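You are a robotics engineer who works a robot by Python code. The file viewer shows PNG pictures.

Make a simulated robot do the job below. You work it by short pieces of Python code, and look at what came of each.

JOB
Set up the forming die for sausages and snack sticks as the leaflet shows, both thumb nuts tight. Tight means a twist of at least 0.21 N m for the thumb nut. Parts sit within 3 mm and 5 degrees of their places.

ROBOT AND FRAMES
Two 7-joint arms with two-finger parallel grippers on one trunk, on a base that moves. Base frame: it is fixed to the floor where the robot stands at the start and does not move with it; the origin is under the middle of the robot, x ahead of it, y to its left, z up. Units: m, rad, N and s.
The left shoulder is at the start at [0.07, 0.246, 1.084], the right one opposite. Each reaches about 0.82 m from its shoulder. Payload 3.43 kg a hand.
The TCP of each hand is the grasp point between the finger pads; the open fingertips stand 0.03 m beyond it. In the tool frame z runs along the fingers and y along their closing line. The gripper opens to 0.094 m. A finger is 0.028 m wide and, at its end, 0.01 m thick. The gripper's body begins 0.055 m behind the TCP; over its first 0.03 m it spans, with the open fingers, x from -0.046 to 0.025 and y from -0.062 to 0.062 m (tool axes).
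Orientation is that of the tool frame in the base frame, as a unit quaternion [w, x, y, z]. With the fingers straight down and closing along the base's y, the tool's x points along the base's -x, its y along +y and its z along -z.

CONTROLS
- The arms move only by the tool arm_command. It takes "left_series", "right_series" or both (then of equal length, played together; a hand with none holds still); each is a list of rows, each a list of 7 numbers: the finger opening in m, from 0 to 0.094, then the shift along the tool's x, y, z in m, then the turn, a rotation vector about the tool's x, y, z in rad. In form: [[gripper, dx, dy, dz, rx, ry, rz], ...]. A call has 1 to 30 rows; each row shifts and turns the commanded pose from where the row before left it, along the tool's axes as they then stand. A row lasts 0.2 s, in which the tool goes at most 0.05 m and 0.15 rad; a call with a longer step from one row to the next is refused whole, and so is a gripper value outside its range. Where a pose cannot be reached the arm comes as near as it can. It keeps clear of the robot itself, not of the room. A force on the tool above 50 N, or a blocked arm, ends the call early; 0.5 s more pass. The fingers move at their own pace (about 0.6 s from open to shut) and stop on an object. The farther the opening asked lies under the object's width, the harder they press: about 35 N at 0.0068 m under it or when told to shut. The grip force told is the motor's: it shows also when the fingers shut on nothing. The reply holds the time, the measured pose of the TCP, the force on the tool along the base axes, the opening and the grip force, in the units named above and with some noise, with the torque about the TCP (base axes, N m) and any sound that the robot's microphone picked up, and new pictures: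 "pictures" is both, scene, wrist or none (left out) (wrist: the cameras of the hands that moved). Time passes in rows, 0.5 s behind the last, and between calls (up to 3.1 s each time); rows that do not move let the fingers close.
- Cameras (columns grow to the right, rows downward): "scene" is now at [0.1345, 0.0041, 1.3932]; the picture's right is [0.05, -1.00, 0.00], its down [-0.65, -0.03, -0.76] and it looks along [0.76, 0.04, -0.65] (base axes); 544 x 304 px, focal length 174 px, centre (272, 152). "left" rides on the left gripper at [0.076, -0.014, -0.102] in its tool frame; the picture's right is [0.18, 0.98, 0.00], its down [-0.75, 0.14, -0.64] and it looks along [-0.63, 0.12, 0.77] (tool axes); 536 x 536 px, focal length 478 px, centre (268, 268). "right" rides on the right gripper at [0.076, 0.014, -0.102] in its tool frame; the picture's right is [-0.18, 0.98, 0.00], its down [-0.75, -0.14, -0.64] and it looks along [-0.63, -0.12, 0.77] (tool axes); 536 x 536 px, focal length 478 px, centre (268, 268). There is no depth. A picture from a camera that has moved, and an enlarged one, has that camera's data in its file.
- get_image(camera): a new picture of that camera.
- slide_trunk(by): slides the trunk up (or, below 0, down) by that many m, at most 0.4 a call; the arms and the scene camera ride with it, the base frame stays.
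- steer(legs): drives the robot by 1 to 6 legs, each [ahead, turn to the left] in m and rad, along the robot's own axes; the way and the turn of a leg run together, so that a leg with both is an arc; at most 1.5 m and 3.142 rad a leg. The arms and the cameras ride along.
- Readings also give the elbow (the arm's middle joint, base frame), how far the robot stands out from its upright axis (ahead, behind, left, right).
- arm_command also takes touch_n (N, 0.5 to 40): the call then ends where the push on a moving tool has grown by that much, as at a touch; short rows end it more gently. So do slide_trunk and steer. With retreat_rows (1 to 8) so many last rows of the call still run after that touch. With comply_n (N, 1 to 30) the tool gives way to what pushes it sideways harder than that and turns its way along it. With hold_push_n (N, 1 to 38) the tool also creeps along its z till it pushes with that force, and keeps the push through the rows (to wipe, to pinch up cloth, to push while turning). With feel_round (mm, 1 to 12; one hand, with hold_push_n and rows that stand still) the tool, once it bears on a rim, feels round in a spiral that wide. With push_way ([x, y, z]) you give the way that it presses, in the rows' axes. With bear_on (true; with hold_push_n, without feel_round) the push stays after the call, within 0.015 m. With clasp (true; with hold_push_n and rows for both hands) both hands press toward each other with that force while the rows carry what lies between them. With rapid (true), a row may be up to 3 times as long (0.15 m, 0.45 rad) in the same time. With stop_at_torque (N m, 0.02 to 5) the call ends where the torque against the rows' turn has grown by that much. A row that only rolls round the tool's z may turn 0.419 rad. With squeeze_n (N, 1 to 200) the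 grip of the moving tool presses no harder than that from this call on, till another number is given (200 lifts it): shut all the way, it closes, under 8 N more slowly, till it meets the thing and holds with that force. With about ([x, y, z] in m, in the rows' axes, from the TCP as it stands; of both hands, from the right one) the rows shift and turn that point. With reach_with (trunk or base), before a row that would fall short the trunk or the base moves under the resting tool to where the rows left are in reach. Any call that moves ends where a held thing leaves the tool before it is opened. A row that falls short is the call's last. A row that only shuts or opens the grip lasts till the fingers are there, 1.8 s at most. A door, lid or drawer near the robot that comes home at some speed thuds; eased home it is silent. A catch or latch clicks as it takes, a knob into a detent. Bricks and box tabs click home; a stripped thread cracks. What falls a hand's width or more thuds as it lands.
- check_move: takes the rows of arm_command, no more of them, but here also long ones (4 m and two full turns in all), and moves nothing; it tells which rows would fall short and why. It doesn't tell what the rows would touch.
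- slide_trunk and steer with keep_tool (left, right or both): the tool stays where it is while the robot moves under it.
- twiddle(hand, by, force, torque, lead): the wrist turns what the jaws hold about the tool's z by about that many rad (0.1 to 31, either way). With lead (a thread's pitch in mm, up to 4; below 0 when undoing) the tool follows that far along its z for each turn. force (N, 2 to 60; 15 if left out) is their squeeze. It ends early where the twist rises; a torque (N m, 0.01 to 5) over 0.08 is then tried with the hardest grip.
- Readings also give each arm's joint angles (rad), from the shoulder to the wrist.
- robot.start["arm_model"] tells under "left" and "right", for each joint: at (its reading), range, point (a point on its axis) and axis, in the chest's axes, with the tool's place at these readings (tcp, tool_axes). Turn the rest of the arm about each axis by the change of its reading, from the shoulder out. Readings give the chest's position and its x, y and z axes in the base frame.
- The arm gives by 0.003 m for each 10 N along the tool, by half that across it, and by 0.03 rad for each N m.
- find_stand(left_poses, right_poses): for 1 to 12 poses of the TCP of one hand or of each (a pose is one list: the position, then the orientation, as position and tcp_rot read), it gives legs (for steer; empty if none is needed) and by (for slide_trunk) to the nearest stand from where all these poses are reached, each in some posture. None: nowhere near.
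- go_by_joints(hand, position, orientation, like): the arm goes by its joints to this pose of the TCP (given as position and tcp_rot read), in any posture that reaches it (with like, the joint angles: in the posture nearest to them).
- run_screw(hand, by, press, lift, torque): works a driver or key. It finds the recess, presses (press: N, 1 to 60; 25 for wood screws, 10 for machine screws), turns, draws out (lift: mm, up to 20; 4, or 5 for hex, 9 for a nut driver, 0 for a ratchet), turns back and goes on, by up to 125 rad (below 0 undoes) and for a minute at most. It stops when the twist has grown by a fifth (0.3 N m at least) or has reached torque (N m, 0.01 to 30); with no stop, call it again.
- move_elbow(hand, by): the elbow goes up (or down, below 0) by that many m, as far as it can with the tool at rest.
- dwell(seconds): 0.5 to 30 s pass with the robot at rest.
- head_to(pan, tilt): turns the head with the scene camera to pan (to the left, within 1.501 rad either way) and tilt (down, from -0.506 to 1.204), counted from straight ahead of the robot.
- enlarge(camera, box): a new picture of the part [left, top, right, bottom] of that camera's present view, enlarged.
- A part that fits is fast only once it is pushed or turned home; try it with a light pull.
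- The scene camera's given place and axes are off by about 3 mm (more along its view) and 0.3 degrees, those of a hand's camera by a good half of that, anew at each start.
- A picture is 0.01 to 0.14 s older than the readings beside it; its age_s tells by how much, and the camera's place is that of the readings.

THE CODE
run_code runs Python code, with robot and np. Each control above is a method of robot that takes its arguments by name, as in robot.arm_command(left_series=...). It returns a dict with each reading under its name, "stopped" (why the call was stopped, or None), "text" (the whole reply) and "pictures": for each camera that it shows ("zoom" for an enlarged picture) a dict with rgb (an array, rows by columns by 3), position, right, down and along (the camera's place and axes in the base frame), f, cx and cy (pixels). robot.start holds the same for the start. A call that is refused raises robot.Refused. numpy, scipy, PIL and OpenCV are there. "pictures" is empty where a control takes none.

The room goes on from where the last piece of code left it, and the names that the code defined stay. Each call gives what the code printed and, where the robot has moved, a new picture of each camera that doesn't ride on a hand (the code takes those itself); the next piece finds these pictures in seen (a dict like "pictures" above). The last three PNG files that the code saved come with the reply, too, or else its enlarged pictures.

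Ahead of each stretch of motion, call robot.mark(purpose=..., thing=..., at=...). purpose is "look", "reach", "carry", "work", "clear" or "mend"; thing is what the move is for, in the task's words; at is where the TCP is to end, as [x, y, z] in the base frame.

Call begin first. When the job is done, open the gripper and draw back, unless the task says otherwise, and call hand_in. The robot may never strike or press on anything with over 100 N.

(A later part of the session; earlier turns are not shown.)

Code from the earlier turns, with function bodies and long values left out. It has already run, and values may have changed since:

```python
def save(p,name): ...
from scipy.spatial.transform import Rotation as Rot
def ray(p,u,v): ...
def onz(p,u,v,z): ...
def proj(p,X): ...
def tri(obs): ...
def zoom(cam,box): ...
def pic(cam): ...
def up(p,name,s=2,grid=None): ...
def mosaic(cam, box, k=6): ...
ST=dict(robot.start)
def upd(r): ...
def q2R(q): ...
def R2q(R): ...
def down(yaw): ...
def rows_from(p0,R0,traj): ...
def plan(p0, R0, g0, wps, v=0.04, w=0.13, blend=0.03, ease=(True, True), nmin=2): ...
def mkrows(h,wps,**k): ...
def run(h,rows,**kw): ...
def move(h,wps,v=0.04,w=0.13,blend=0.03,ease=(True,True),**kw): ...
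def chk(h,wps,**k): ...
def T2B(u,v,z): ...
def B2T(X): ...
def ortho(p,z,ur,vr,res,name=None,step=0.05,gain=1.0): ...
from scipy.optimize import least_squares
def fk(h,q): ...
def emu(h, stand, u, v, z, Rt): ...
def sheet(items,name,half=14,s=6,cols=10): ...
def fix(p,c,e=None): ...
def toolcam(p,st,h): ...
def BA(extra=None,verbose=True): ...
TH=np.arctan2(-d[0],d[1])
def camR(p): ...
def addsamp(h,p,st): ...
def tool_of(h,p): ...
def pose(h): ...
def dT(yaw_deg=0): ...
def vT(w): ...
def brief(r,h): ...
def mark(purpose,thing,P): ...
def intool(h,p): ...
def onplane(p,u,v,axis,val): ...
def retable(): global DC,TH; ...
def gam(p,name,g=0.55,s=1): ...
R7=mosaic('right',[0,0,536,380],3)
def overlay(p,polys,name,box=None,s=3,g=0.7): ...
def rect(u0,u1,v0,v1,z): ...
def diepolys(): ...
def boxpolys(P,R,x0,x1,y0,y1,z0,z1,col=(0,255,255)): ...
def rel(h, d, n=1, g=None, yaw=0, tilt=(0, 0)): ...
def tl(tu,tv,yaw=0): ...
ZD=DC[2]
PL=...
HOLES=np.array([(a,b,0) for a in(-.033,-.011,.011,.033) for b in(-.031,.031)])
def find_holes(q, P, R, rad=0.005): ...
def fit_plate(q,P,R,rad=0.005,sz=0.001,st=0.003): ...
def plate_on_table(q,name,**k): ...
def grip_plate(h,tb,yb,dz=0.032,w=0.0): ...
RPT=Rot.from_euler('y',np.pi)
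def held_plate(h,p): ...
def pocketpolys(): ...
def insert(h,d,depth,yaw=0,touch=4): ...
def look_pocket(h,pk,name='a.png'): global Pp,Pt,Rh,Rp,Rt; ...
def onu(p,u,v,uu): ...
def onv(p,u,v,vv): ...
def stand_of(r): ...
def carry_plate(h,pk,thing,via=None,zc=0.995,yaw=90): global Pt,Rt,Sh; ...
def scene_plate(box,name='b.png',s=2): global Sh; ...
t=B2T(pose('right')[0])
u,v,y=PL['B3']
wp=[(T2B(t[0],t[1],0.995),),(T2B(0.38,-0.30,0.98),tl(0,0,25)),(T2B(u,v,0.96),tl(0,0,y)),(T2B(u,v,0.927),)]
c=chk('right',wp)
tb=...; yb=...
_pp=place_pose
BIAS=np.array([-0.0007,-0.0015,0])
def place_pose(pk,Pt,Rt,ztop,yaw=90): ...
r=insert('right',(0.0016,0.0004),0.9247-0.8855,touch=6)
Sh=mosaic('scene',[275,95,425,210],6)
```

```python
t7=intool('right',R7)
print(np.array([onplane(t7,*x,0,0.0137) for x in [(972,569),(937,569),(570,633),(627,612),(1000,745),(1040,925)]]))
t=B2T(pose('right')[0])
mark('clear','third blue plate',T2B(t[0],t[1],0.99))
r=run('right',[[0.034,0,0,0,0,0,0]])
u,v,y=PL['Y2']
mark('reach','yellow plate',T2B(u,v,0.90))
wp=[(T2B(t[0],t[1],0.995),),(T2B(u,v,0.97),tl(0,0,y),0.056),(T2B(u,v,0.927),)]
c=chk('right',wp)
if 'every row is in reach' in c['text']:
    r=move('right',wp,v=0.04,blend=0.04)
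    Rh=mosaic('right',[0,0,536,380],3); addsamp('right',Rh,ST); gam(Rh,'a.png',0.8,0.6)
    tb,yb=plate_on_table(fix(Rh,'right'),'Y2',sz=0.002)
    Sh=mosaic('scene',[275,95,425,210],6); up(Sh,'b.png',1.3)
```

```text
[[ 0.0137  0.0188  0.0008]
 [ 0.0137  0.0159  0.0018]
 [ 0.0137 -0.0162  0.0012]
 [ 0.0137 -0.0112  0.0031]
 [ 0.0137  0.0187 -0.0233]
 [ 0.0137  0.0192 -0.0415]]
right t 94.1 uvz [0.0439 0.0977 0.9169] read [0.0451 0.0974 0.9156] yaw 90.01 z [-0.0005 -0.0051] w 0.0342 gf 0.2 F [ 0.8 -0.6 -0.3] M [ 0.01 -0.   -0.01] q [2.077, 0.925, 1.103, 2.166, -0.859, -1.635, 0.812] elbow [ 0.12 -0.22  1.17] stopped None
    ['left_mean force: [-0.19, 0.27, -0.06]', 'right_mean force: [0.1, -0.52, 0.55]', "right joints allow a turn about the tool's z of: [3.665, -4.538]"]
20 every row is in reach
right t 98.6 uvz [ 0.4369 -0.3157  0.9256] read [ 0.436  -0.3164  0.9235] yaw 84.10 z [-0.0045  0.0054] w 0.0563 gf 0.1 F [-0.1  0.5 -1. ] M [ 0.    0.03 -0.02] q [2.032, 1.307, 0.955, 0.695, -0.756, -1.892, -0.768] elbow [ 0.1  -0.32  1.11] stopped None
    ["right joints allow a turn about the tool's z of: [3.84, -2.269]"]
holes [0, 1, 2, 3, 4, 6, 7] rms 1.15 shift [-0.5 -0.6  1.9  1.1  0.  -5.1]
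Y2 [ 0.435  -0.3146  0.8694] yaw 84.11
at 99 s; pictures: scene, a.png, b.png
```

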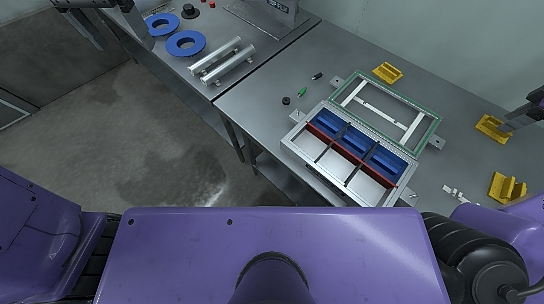

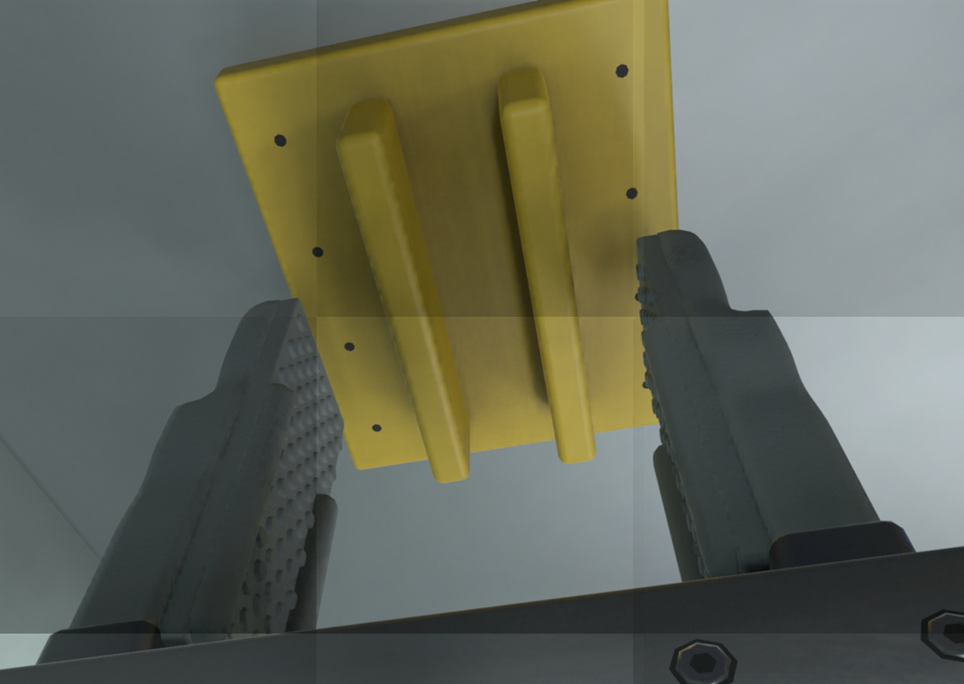

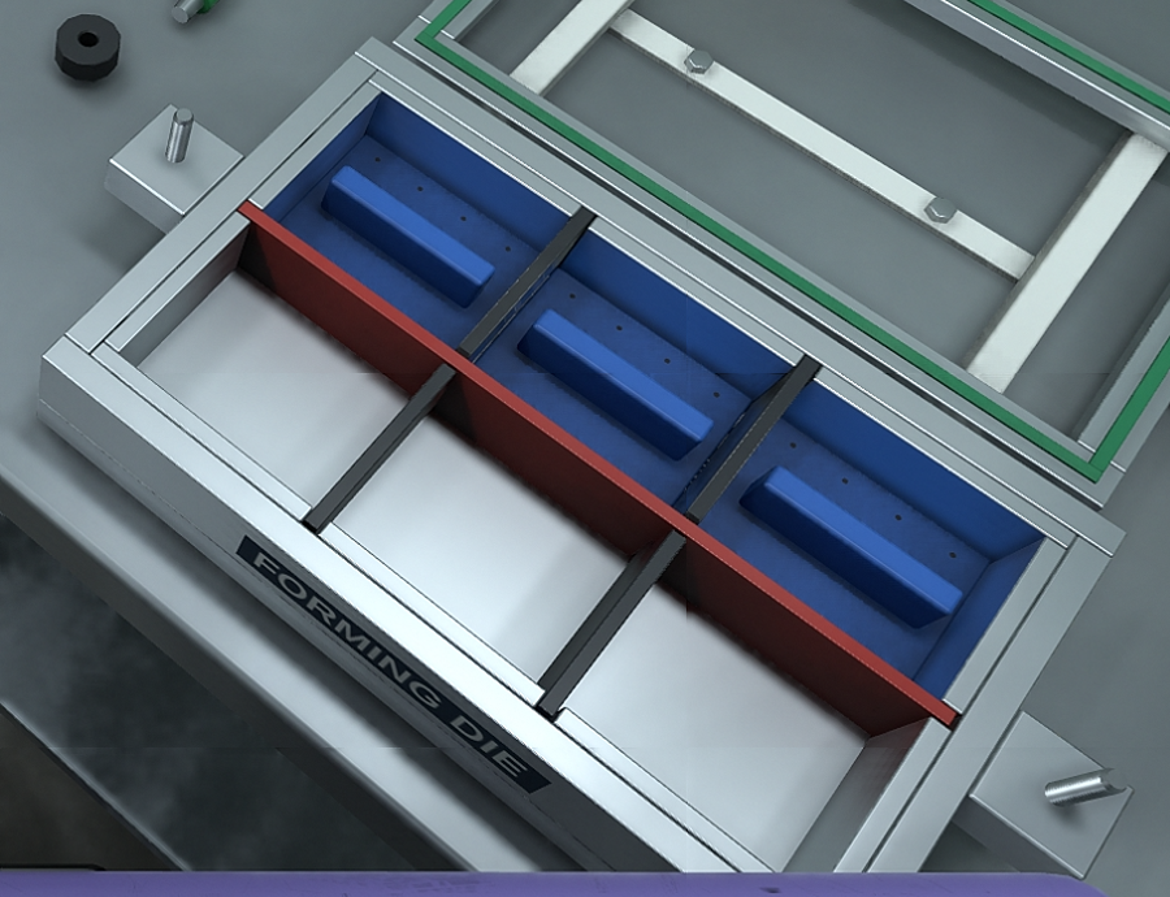

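```python
def fit_plate(q,P,R,rad=0.005,sz=0.001,st=0.003):
    H=find_holes(q,P,R,rad)
    while True:
        if len(H)<2: print('holes found',len(H)); return P,R
        idx=[h[0] for h in H]; uv=np.array([h[1] for h in H])
        def f(x):
            e=(proj(q,P+x[:3]+(Rot.from_rotvec(x[3:])*R).apply(HOLES[idx]))-uv).ravel()/0.5
            return np.r_[e,x[2]/sz,x[3:5]/st]
        s=least_squares(f,np.zeros(6),x_scale=0.001,loss='soft_l1')
        e=np.linalg.norm(s.fun[:-3].reshape(-1,2),axis=1)*0.5
        if e.max()>1.5 and len(H)>3: H.pop(int(e.argmax()))
        else: break
    print('holes',idx,'rms %.2f'%(np.sqrt((e**2).mean())),'shift',(s.x*1000).round(1))
    return P+s.x[:3],Rot.from_rotvec(s.x[3:])*R
tb,yb=plate_on_table(fix(Rh,'right'),'Y2',sz=0.002)
BIAS=np.array([0,-0.001,0])
r=grip_plate('right',tb,yb,dz=0.0325)
if 0.031<r['right_width']<0.037:
    r=carry_plate('right','FL','yellow plate')
    if r: look_pocket('right','FL'); scene_plate([275,95,385,195])
```

```text
holes [0, 1, 2, 3, 4, 6] rms 0.19 shift [-0.5 -0.6  1.9  0.2 -0.5 -4.6]
Y2 [ 0.4349 -0.3146  0.8694] yaw 84.14
d [-0.0008  0.0009 -0.0236] 0.03685248995267898
right t 100.4 uvz [ 0.4353 -0.3153  0.9003] read [ 0.4349 -0.3156  0.8999] yaw 83.99 z [-0.0033  0.0053] w 0.0341 gf 34.7 F [-1.6  1.   0.6] M [-0.03  0.01  0.  ] q [1.986, 1.319, 0.935, 0.719, -0.756, -1.813, -0.796] elbow [ 0.1  -0.32  1.11] stopped None
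    ['left_mean force: [-0.15, 0.3, 0.05]', 'right_mean force: [0.07, -0.09, 0.26]', "right joints allow a turn about the tool's z of: [3.84, -2.269]"]
holes [0, 1, 2, 3] rms 0.16 shift [ 0.   0.3 -0.1  5.8  6.9 -0.4]
in tool [0.     0.0013 0.0319] [ 0.0058  0.0069 -0.0004]
21 every row is in reach
right t 105.5 uvz [-0.045   0.0957  0.9558] read [-0.0445  0.0951  0.9552] yaw 90.17 z [0.0009 0.0043] w 0.0341 gf 35.0 F [ 0.3 -0.7 -1.7] M [-0.01  0.    0.  ] q [2.173, 0.81, 1.213, 2.32, -0.717, -1.635, 1.063] elbow [ 0.11 -0.2   1.2 ] stopped None
    ["right joints allow a turn about the tool's z of: [2.793, -4.887]"]
holes [0, 1, 2, 3] rms 0.10 shift [-0.1  0.3 -0.2  3.7  7.4 -0.8]
in tool [-0.0001  0.0013  0.0318] [ 0.0037  0.0074 -0.0008]
plate [-0.0463  0.0959  0.924 ] long axis [-0.0038  1.     -0.0031] normal [-0.0046  0.003   1.    ]
holes [0, 1, 3, 5, 7] rms 0.15 shift [ 2.   1.5 -0.   0.1  0.2  1.2]
scene says [-0.0438  0.0966  0.924 ] [-0.0051  1.     -0.0029]
at 106 s; pictures: scene, a.png, b.png
```

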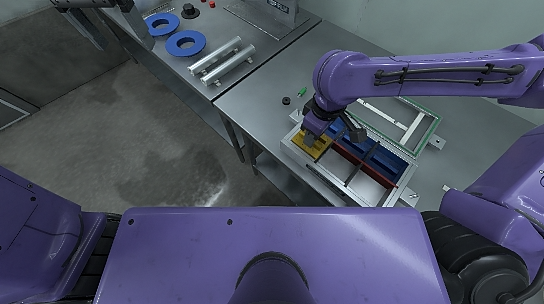

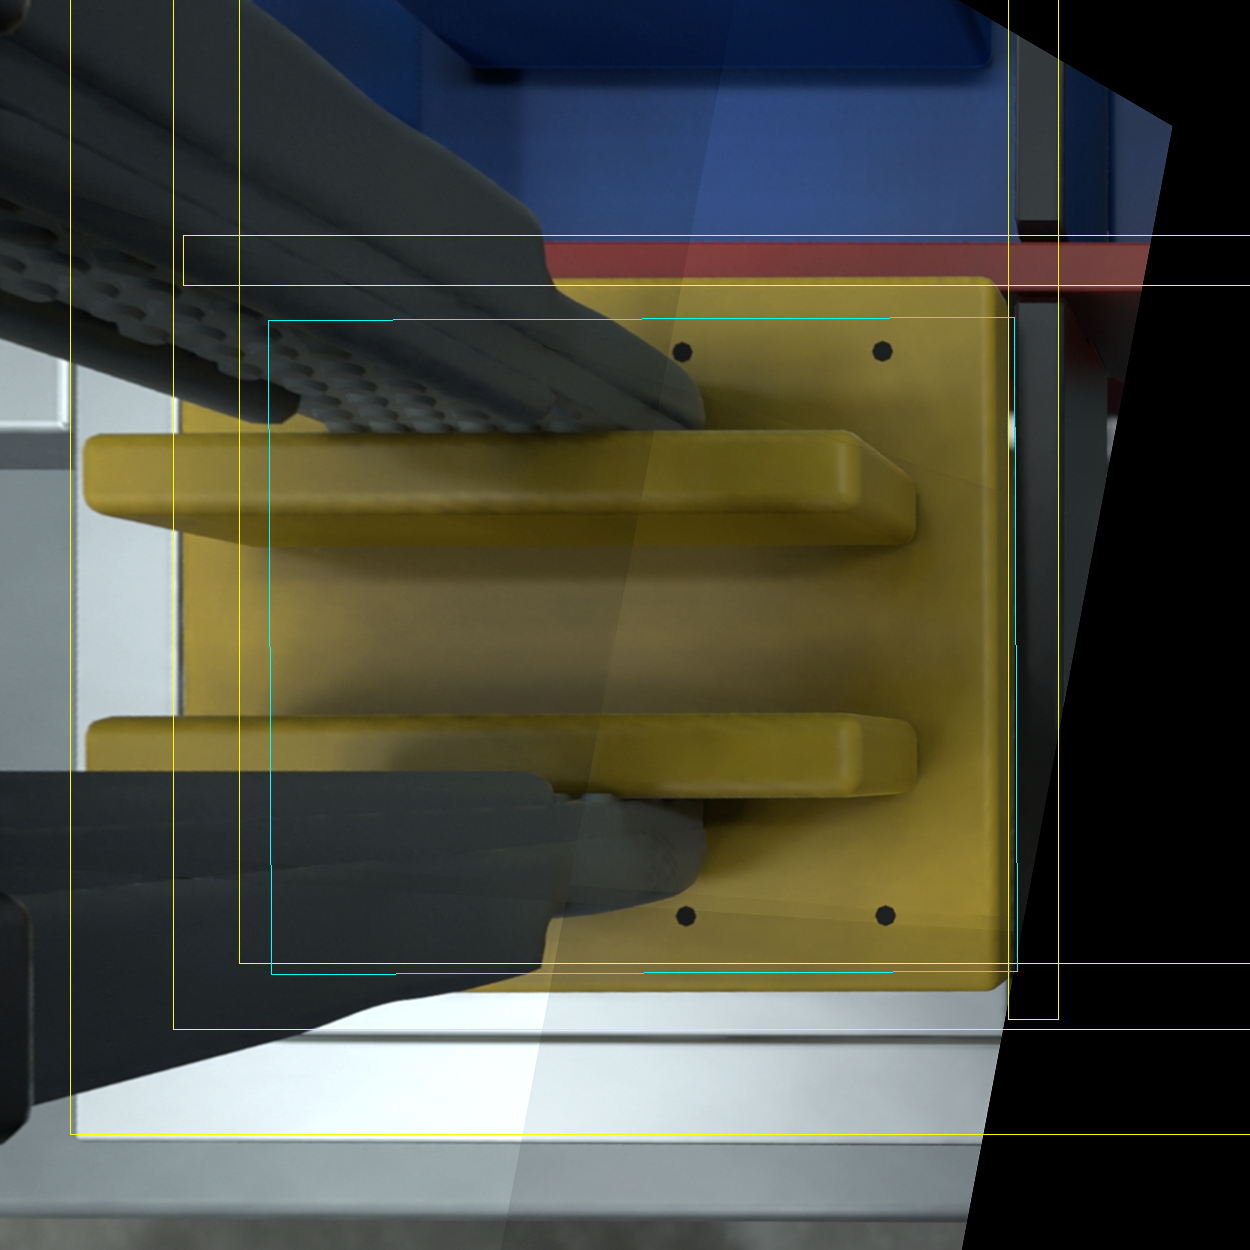

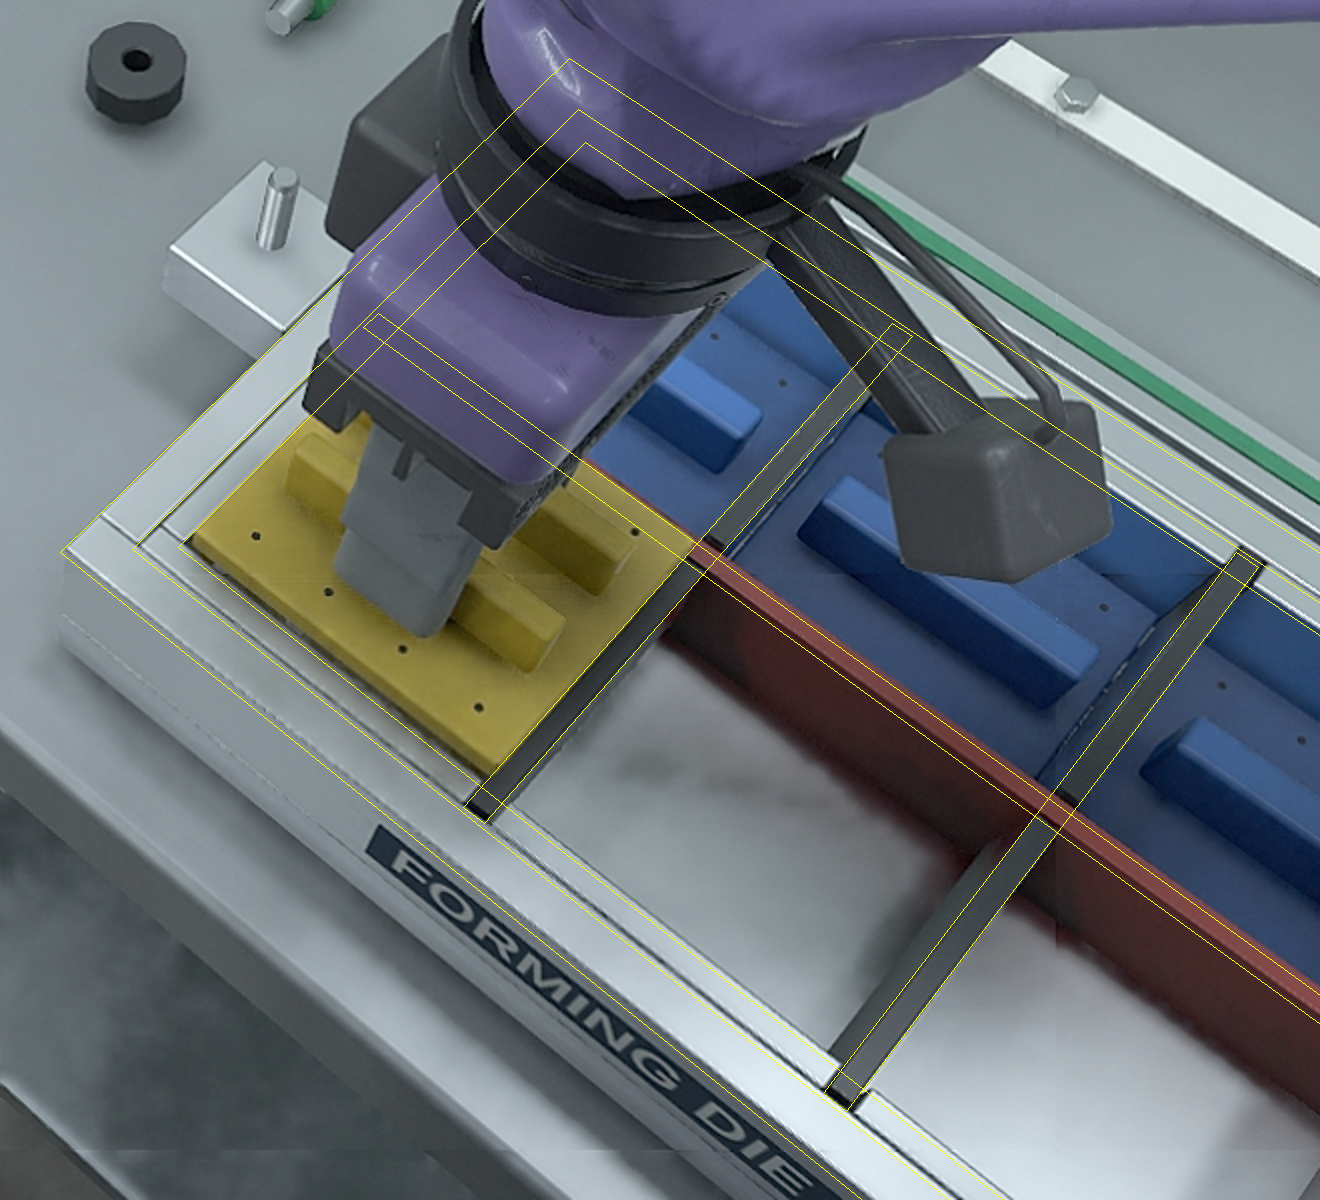

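```python
r=insert('right',(0.0016,0.0012),0.924-0.8855,yaw=-0.15,touch=6)
Sh=mosaic('scene',[275,95,425,210],6); up(Sh,'a.png',1.3)
u,v,y=PL['Y3']
c0=B2T(ST['chest position'])
for a in (42.8,48,52,55,58):
    a_=np.radians(a); s=c0[:2]+[0.07*np.cos(a_)+0.246*np.sin(a_),0.07*np.sin(a_)-0.246*np.cos(a_)]
    print(a,s,[round(np.hypot(u-0.19*np.sin(np.radians(l))*np.cos(np.radians(y))-s[0],v-0.19*np.sin(np.radians(l))*np.sin(np.radians(y))-s[1]),3) for l in (0,15,25)])
```

```text
right t 108.5 uvz [-0.0435  0.0974  0.918 ] read [-0.0436  0.0959  0.9185] yaw 90.21 z [-0.0018  0.005 ] w 0.0341 gf 35.5 F [ 0.1 -0.1  1.1] M [-0.01  0.07  0.01] q [2.086, 0.799, 1.169, 2.33, -0.859, -1.567, 1.061] elbow [ 0.12 -0.19  1.18] stopped stopped in row 11 (right hand): the force on the tool changed by as much as was asked; the commanded pose now lies on the row's line, as far along as the tool got
    ["right joints allow a turn about the tool's z of: [3.142, -4.887]", "stopped in row 11 (right hand): the force on the tool changed by as much as was asked; the commanded pose now lies on the row's line, as far along as the tool got"]
went down 0.037886722964273756 of 0.03850000000000009
42.8 [-0.1545 -0.1834] [np.float64(0.635), np.float64(0.61), np.float64(0.596)]
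48 [-0.1433 -0.163 ] [np.float64(0.617), np.float64(0.593), np.float64(0.579)]
52 [-0.1361 -0.1467] [np.float64(0.605), np.float64(0.581), np.float64(0.568)]
55 [-0.1313 -0.1342] [np.float64(0.596), np.float64(0.573), np.float64(0.561)]
58 [-0.1273 -0.1214] [np.float64(0.588), np.float64(0.566), np.float64(0.554)]
at 108 s; pictures: scene, a.png
```

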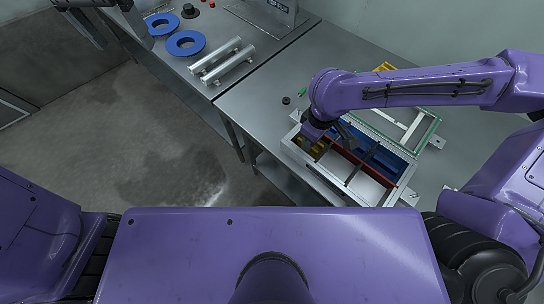

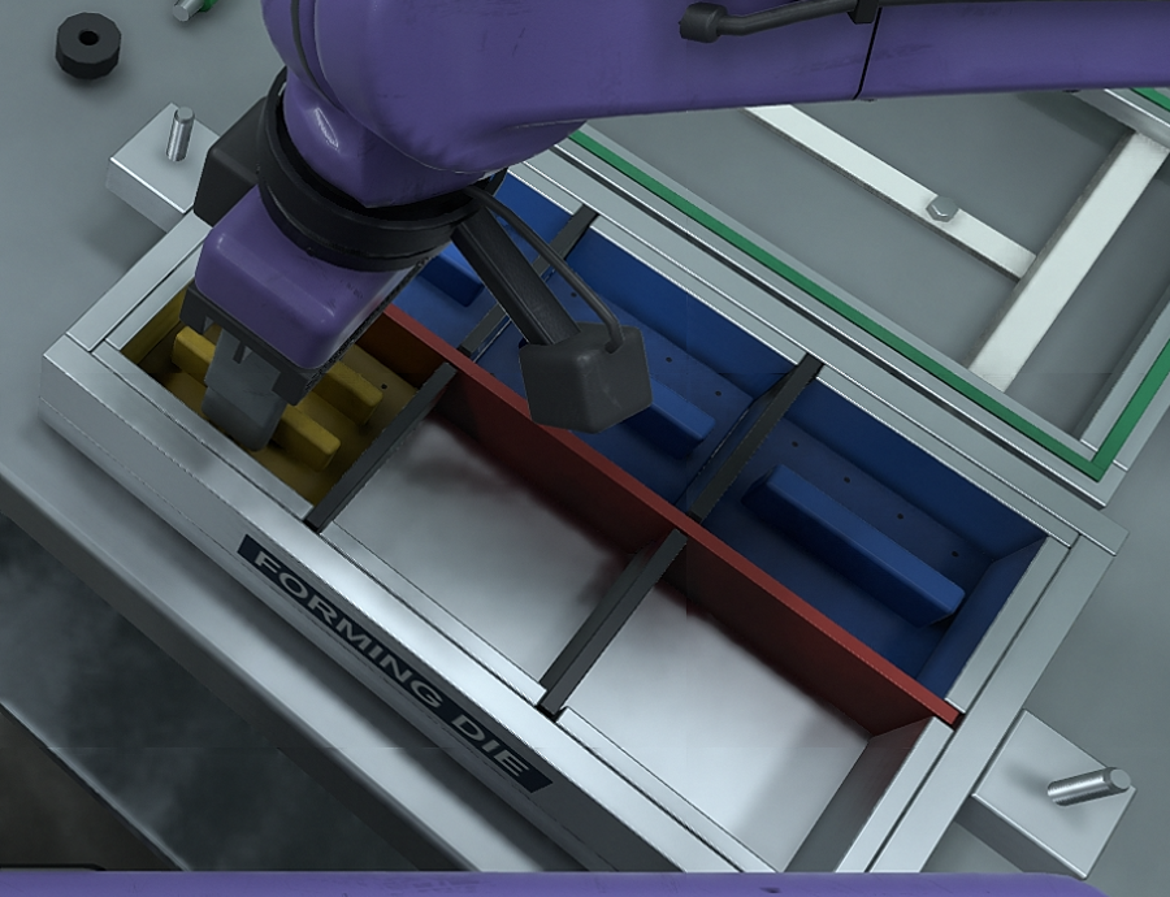

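```python
t=B2T(pose('right')[0])
mark('clear','yellow plate',T2B(t[0],t[1],0.99))
r=run('right',[[0.042,0,0,0,0,0,0]])
u,v,y=PL['Y3']
mark('reach','second yellow plate',T2B(u,v,0.90))
r=move('right',[(T2B(t[0],t[1],0.97),),(T2B(t[0],t[1],0.995),),(T2B(0.33,-0.05,0.98),tl(0,0,y-9),0.056)],v=0.04,blend=0.04)
r=upd(robot.steer(legs=[[0.0,0.165]])); brief(r,'right'); print(stand_of({'legs':[],'by':0}))
wp=[(T2B(u,v,0.965),tl(0,0,y),0.056),(T2B(u,v,0.927),)]
c=chk('right',wp)
if 'every row is in reach' in c['text']:
    r=move('right',wp,v=0.035,blend=0.03)
    Rh=mosaic('right',[0,0,536,380],3); addsamp('right',Rh,ST); gam(Rh,'a.png',0.8,0.6)
    tb,yb=plate_on_table(fix(Rh,'right'),'Y3',sz=0.002)
    Sh=mosaic('scene',[285,95,435,210],6); up(Sh,'b.png',1.3)
```

```text
right t 109.0 uvz [-0.0434  0.0976  0.9177] read [-0.0435  0.096   0.9183] yaw 90.21 z [-0.0022  0.0048] w 0.042 gf 0.1 F [-0.8  0.2  0.2] M [0.03 0.02 0.  ] q [2.086, 0.799, 1.169, 2.33, -0.86, -1.566, 1.061] elbow [ 0.12 -0.19  1.18] stopped None
    ['left_mean force: [-0.22, -0.14, -0.12]', 'right_mean force: [-0.49, 0.36, 0.18]', "right joints allow a turn about the tool's z of: [3.142, -4.887]"]
right t 112.4 uvz [ 0.3295 -0.0515  0.9812] read [ 0.3306 -0.0502  0.9801] yaw 71.27 z [-0.0064 -0.0006] w 0.0563 gf 0.0 F [ 0.3 -0.3 -0.3] M [ 0.   -0.02  0.05] q [2.136, 1.208, 1.086, 1.424, -0.707, -2.026, 0.354] elbow [ 0.1  -0.3   1.14] stopped None
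    ["right joints allow a turn about the tool's z of: [3.84, -3.491]"]
right t 114.2 uvz [0.321  0.0631 0.9795] read [0.3215 0.0636 0.9809] yaw 80.58 z [-0.0038 -0.0034] w 0.0563 gf 0.0 F [0.9 0.  0. ] M [-0.03 -0.02  0.  ] q [2.136, 1.21, 1.084, 1.426, -0.71, -2.023, 0.353] elbow [ 0.14 -0.22  1.14] stopped None
(array([-0.3728, -0.0503]), np.float64(52.1), 0)
6 every row is in reach
right t 116.1 uvz [0.4285 0.0698 0.926 ] read [0.4285 0.0695 0.927 ] yaw 80.55 z [-0.0015  0.0005] w 0.0563 gf 0.0 F [-0.1  1.1 -1.3] M [-0.02  0.01  0.01] q [1.833, 0.885, 1.089, 0.696, -0.667, -1.848, -0.147] elbow [ 0.15 -0.12  1.13] stopped None
    ["right joints allow a turn about the tool's z of: [3.316, -2.967]"]
holes [0, 1, 2, 3, 4, 5, 6, 7] rms 0.23 shift [-0.5 -1.9 -0.5  0.5 -2.3 -3.8]
Y3 [0.4273 0.0681 0.867 ] yaw 80.28
at 116 s; pictures: scene, a.png, b.png
```

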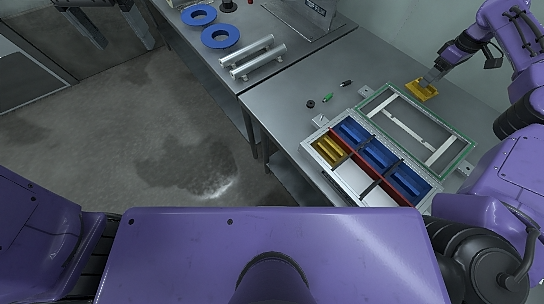

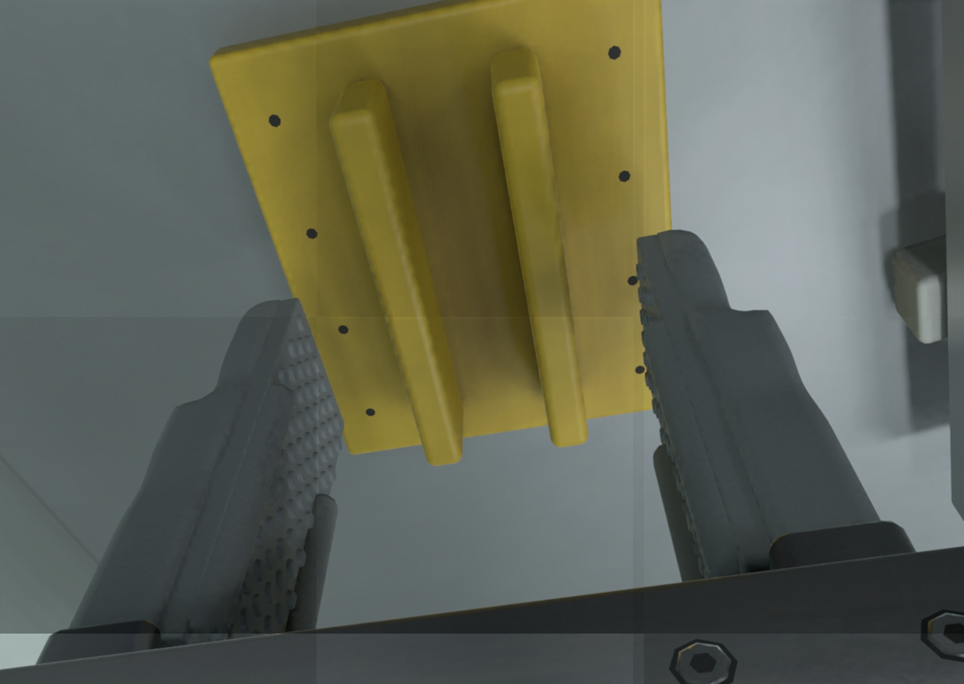

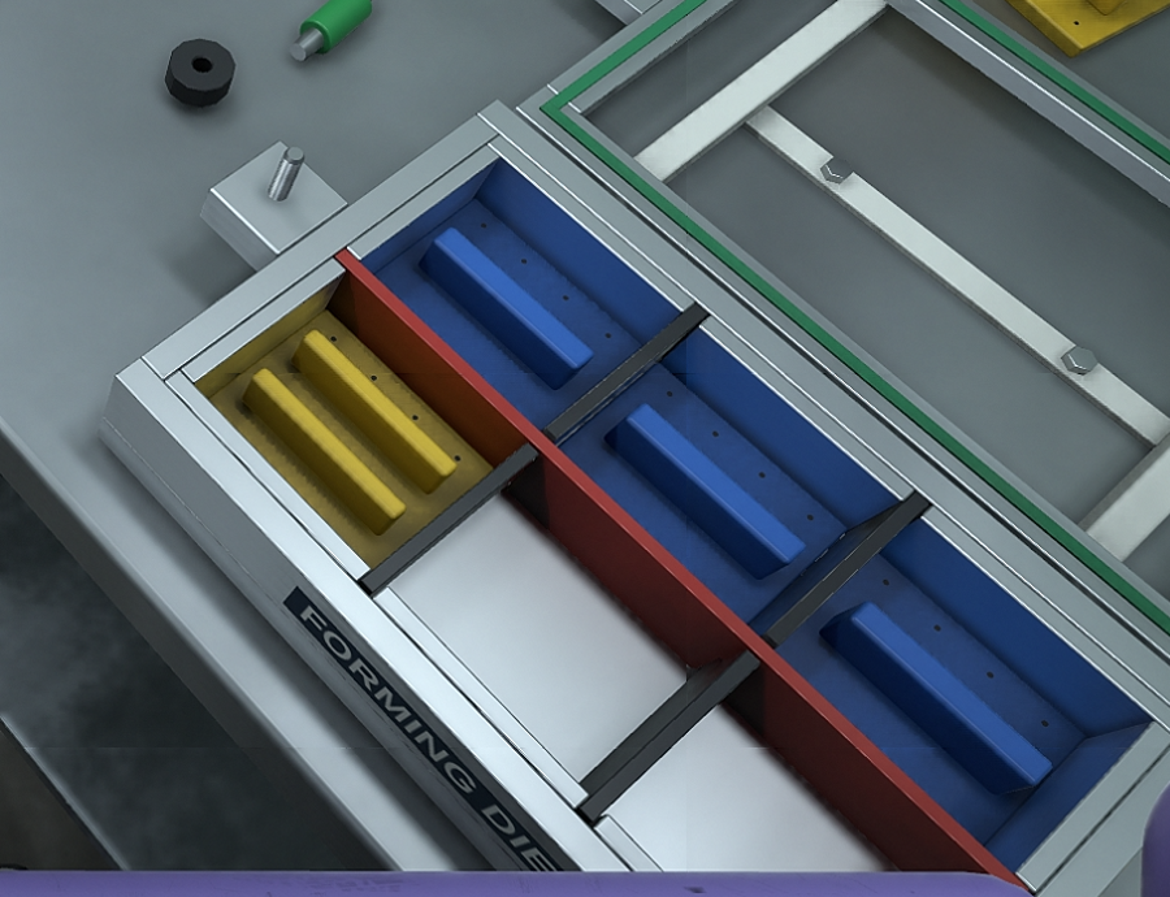

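```python
r=grip_plate('right',tb,yb,dz=0.0325)
if 0.031<r['right_width']<0.037:
    Rh=mosaic('right',[0,0,536,380],3); Pt,Rt=held_plate('right',Rh)
    BIAS=np.array([0,0,0])
    P,R=place_pose('FM',Pt,Rt,ZD+0.014); t=B2T(pose('right')[0])
    mark('carry','second yellow plate',P-[0,0,0.04])
    r=move('right',[(T2B(t[0],t[1],0.975),),(T2B(0.09,0.02,0.995),R)],v=0.035,blend=0.03)
    r=upd(robot.steer(legs=[[0.0,-np.radians(61.0)]],keep_tool='right')); brief(r,'right'); print(stand_of({'legs':[],'by':0})); brief(r,'left')
    wp=[([P[0],P[1],0.99],R),(P,)]
    c=chk('right',wp)
    if 'every row is in reach' in c['text'] and not r['stopped']:
        r=move('right',wp,v=0.03,blend=0.025)
        look_pocket('right','FM'); scene_plate([160,85,320,185],s=1.7)
```

```text
d [-0.0002 -0.0018 -0.0266] -0.26668680407018996
right t 117.8 uvz [0.4283 0.0688 0.9017] read [0.4291 0.0684 0.9012] yaw 80.56 z [-0.0038  0.001 ] w 0.0342 gf 34.8 F [0.1 0.5 0.4] M [-0.    0.05  0.01] q [1.794, 0.895, 1.073, 0.716, -0.681, -1.777, -0.178] elbow [ 0.15 -0.12  1.11] stopped None
    ['left_mean force: [-0.19, -0.2, -0.16]', 'right_mean force: [0.03, -0.01, 0.1]', "right joints allow a turn about the tool's z of: [3.316, -2.967]"]
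holes [0, 1, 2, 3] rms 0.08 shift [0.2 0.2 1.  6.3 1.2 4.1]
in tool [0.0002 0.0012 0.033 ] [0.0063 0.0012 0.0041]
right t 121.2 uvz [0.09   0.0202 0.9926] read [0.0919 0.0202 0.9938] yaw 90.01 z [-0.0046  0.0028] w 0.0342 gf 35.1 F [-0.6 -0.2 -1. ] M [0.   0.   0.01] q [2.379, 1.578, 1.11, 2.351, -0.489, -2.285, 0.977] elbow [ 0.11 -0.3   1.09] stopped None
    ["right joints allow a turn about the tool's z of: [1.92, -3.84]"]
right t 130.4 uvz [0.0883 0.0251 0.9937] read [0.0883 0.0241 0.9926] yaw 90.55 z [-0.0047  0.0017] w 0.0342 gf 34.9 F [-0.4  0.5 -1.6] M [ 0.01  0.02 -0.02] q [1.929, -0.148, 1.45, 1.19, -0.571, -1.88, 0.185] elbow [-0.07 -0.27  1.18] stopped None
(array([-0.3735, -0.0518]), np.float64(-8.3), 0)
left t 130.4 uvz [0.1435 0.1966 1.1389] read [0.1457 0.1972 1.1365] yaw -8.16 z [-0.0061 -0.0014] w 0.0939 gf 0.1 F [ 0.2 -0.6 -0.1] M [ 0.04 -0.   -0.02] q [2.944, -0.073, -0.267, 1.593, 0.621, -1.655, 0.225] elbow [-0.19  0.16  1.36] stopped None
7 every row is in reach
right t 132.5 uvz [-0.043   0.0007  0.9588] read [-0.0426 -0.      0.9589] yaw 90.63 z [-0.0068  0.0011] w 0.0342 gf 35.0 F [ 0.6  0.2 -1.3] M [-0.   -0.01  0.  ] q [2.005, 0.054, 1.438, 1.819, -0.668, -1.639, 0.459] elbow [-0.08 -0.33  1.2 ] stopped None
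    ["right joints allow a turn about the tool's z of: [3.316, -4.189]"]
holes [0, 1, 6] rms 0.15 shift [  0.   -0.1   0.5  97.1 -31.7  31.3]
in tool [0.     0.0009 0.0325] [ 0.0971 -0.0317  0.0313]
plate [-0.0441  0.0007  0.9263] long axis [0.019  0.9992 0.0341] normal [-0.0903 -0.0323  0.9954]
holes [1, 3, 5, 7] rms 0.16 shift [ 1.6  1.  -0.  -0.1 -0.1 43.6]
scene says [-0.0422  0.0011  0.9263] [-0.0245  0.9991  0.034 ]
at 132 s; pictures: scene, a.png, b.png
```

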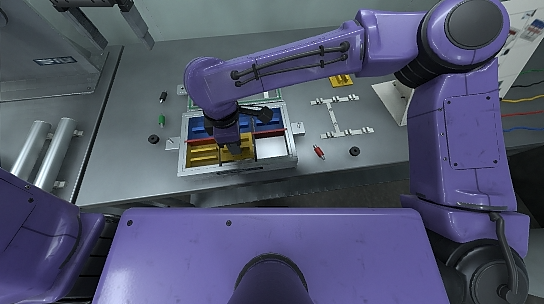

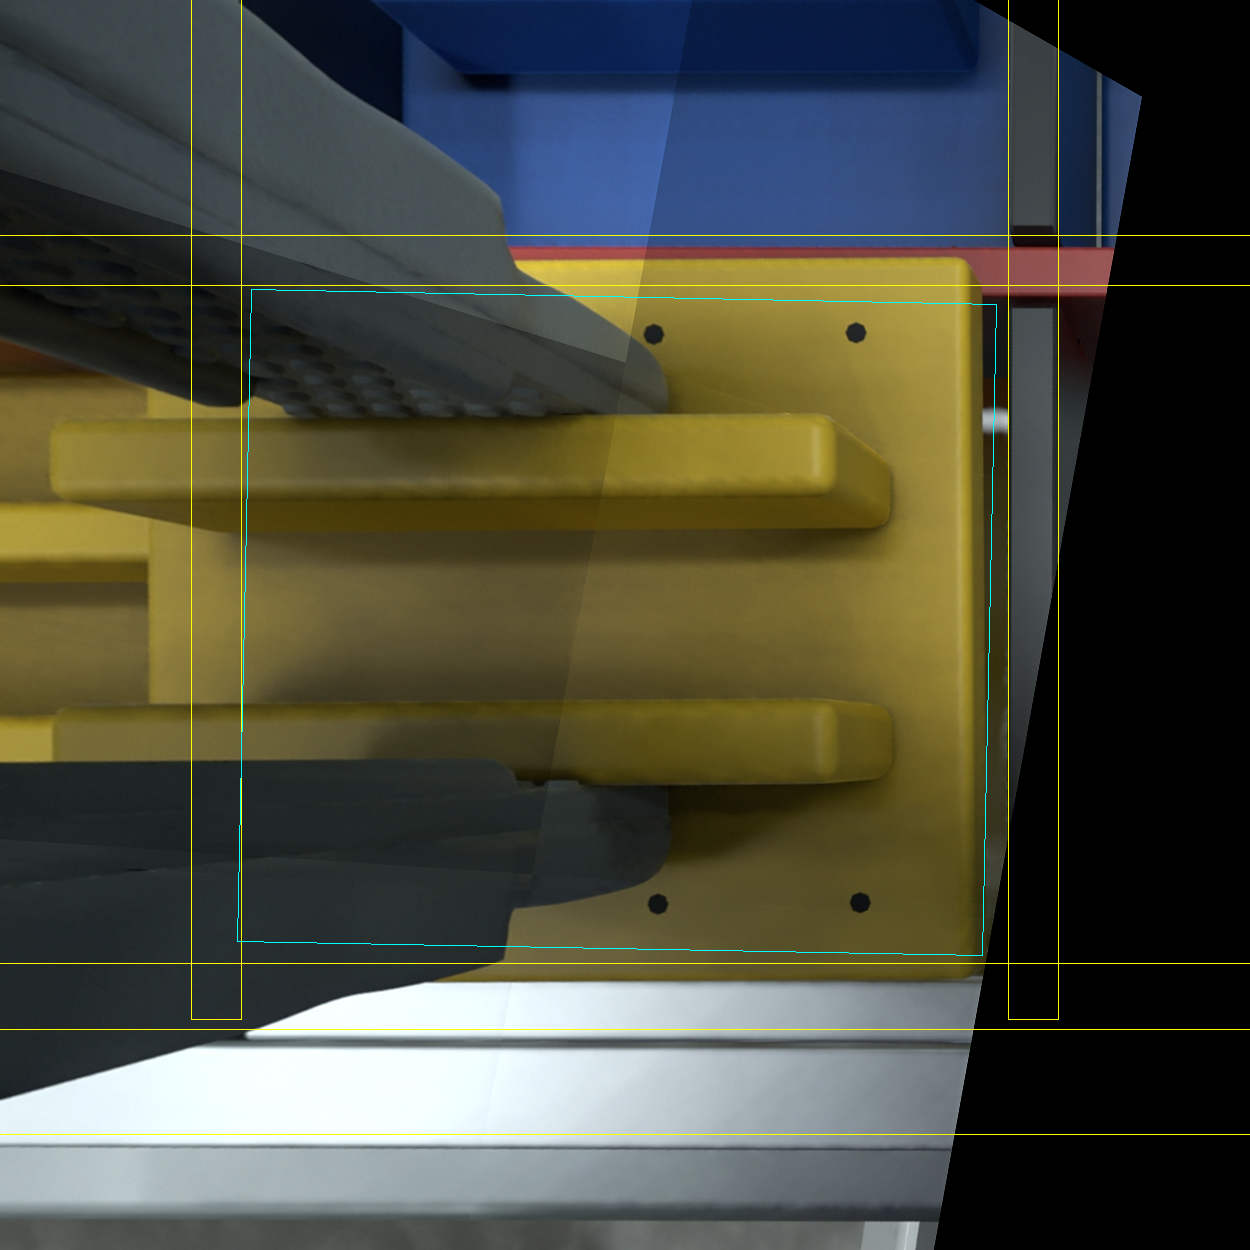

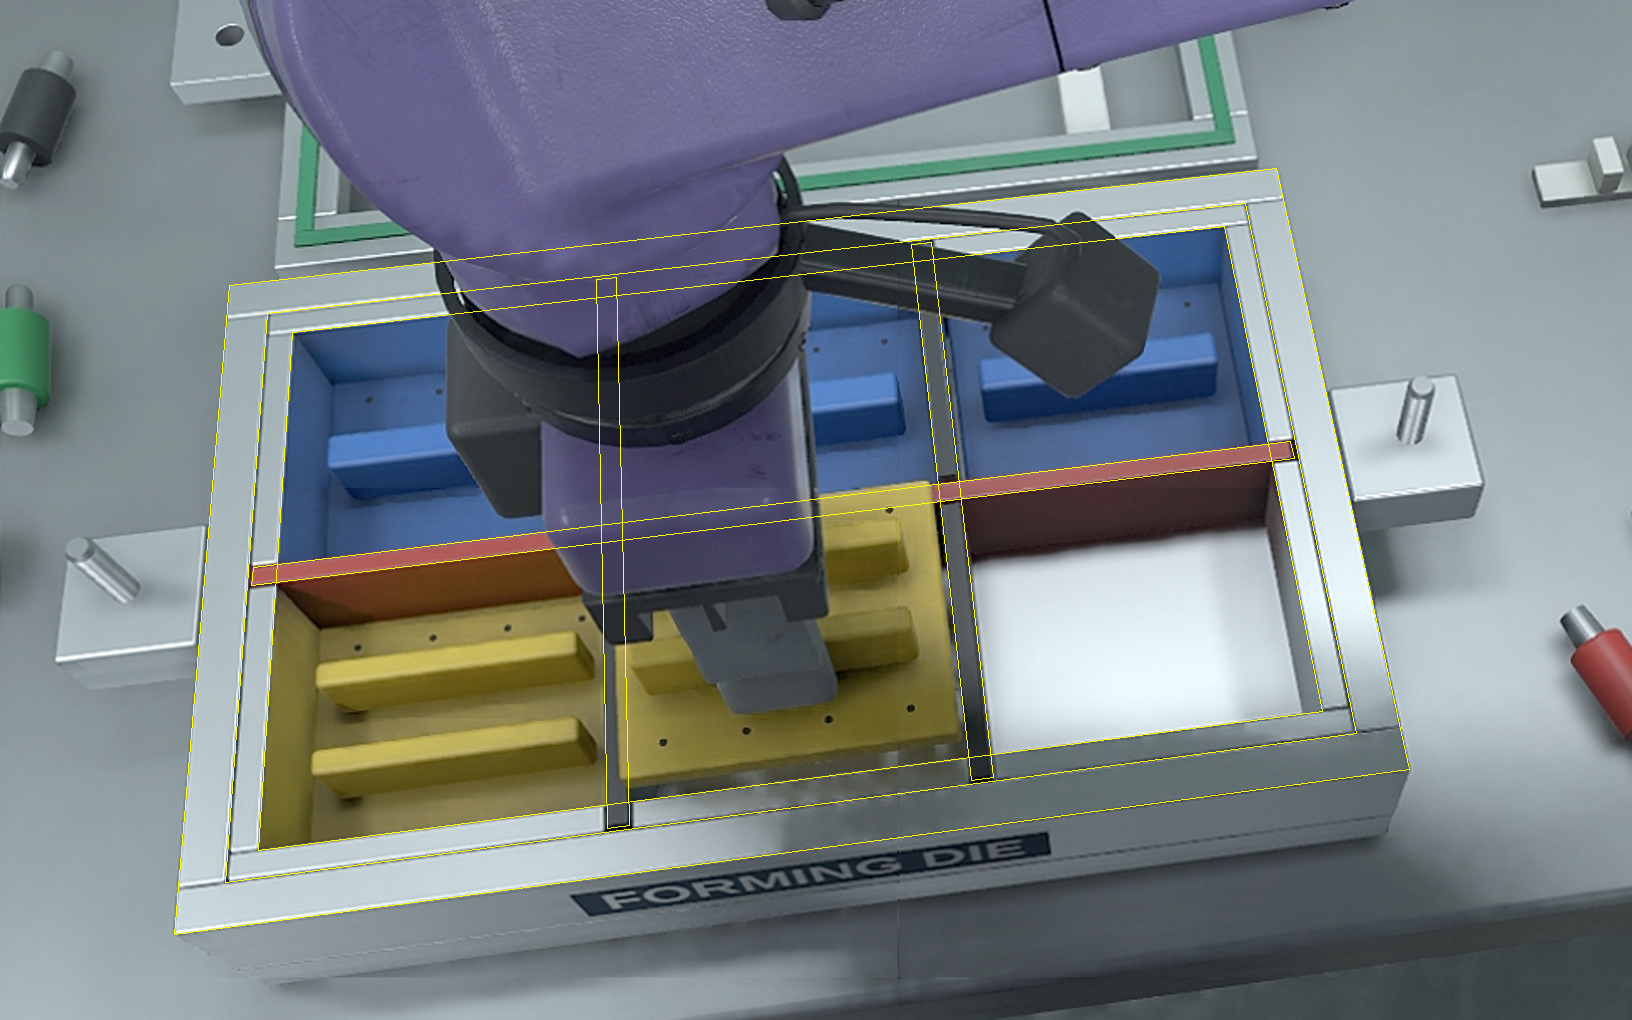

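```python
_fh=find_holes
ONLY=None
def find_holes(q,P,R,rad=0.005): return [h for h in _fh(q,P,R,rad) if ONLY is None or h[0] in ONLY]
def held_plate(h,p):
    global ONLY
    ONLY=[0,1,2,3]
    Pt,Rt=fit_plate(intool(h,p),np.array([0,0.001,0.032]),RPT,sz=0.002,st=0.006); ONLY=None
    print('in tool',Pt,(Rt*RPT.inv()).as_rotvec()); return Pt,Rt
look_pocket('right','FM'); scene_plate([160,85,320,185],name=None)
```

```text
holes [0, 1, 2, 3] rms 0.23 shift [0.2 0.3 0.9 4.7 1.6 3.2]
in tool [0.0002 0.0013 0.0329] [0.0047 0.0016 0.0032]
plate [-0.0445  0.0005  0.9259] long axis [-0.0077  1.     -0.0005] normal [0.0021 0.0005 1.    ]
holes [0, 1, 3, 5, 7] rms 0.21 shift [ 1.2  0.4 -0.1  0.   0.3  1.6]
scene says [-0.0432  0.0005  0.9258] [-0.0094  1.     -0.0004]
at 132 s; pictures: a.png
```

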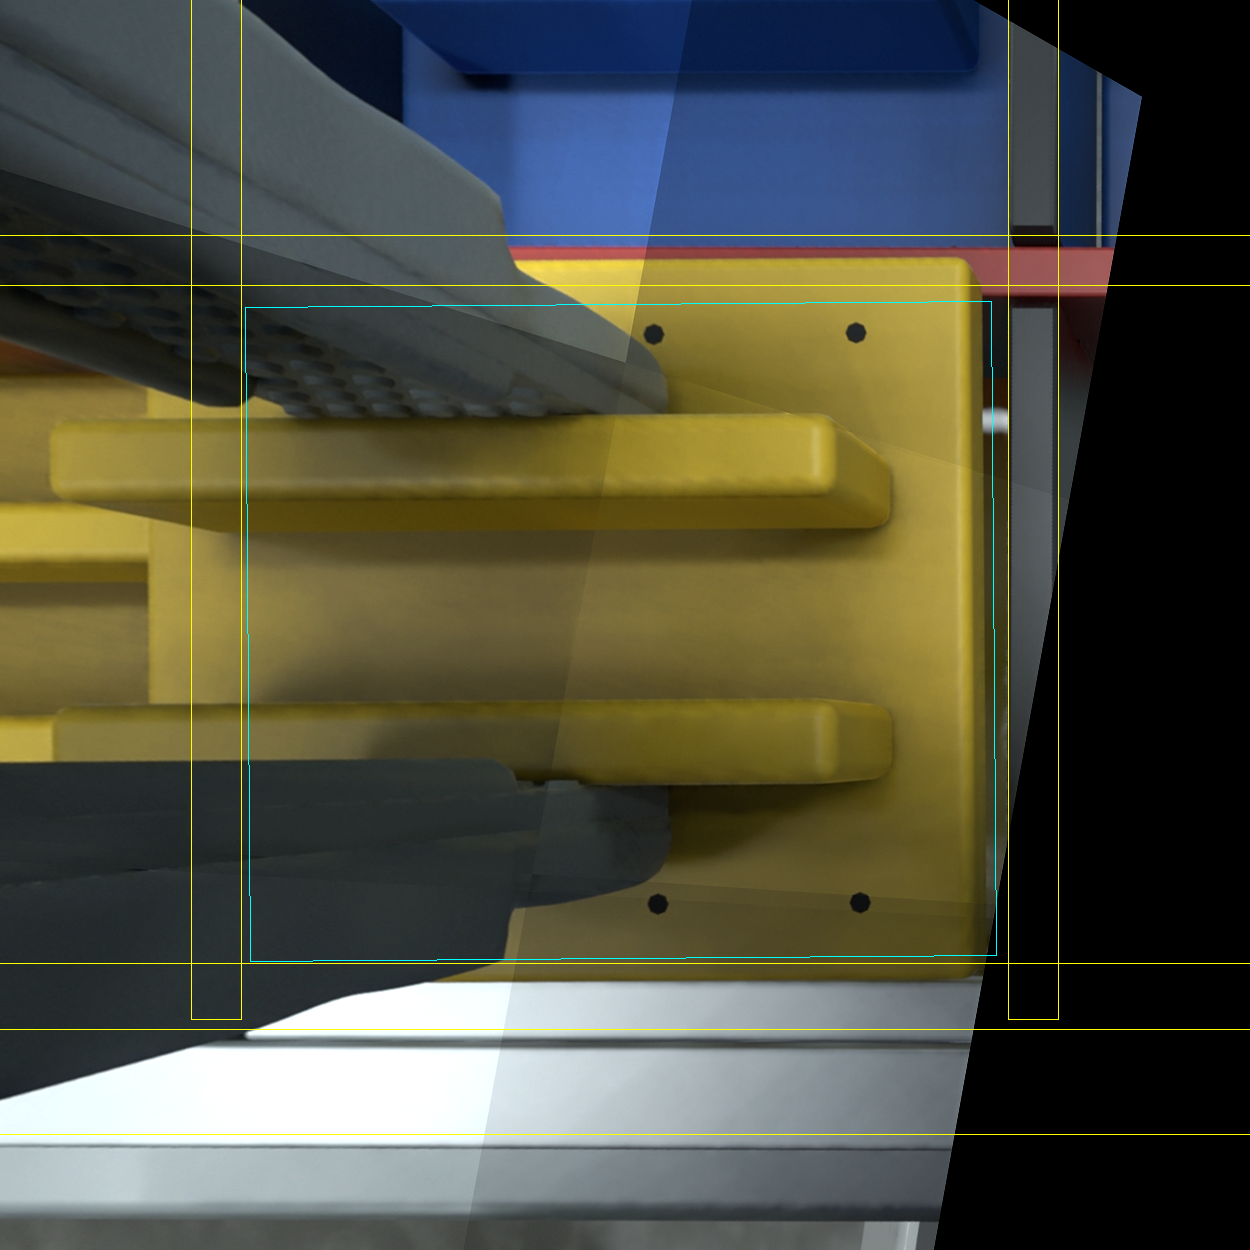

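```python
r=insert('right',(-0.0007,-0.0005),0.9259-0.8858,yaw=-0.55,touch=6)
Sh=mosaic('scene',[160,85,320,185],6); up(Sh,'a.png',1.3)
```

```text
right t 135.4 uvz [-0.0432 -0.0013  0.9192] read [-0.0424 -0.0006  0.9185] yaw 90.00 z [-0.0071  0.0008] w 0.0342 gf 34.7 F [-0.1  0.5 -1.2] M [-0.03  0.03 -0.01] q [1.941, 0.04, 1.382, 1.84, -0.78, -1.567, 0.468] elbow [-0.07 -0.33  1.19] stopped stopped in row 11 (right hand): the force on the tool changed by as much as was asked; the commanded pose now lies on the row's line, as far along as the tool got
    ["right joints allow a turn about the tool's z of: [2.967, -4.189]", "stopped in row 11 (right hand): the force on the tool changed by as much as was asked; the commanded pose now lies on the row's line, as far along as the tool got"]
went down 0.03952876011887663 of 0.040099999999999913
at 135 s; pictures: scene, a.png
```

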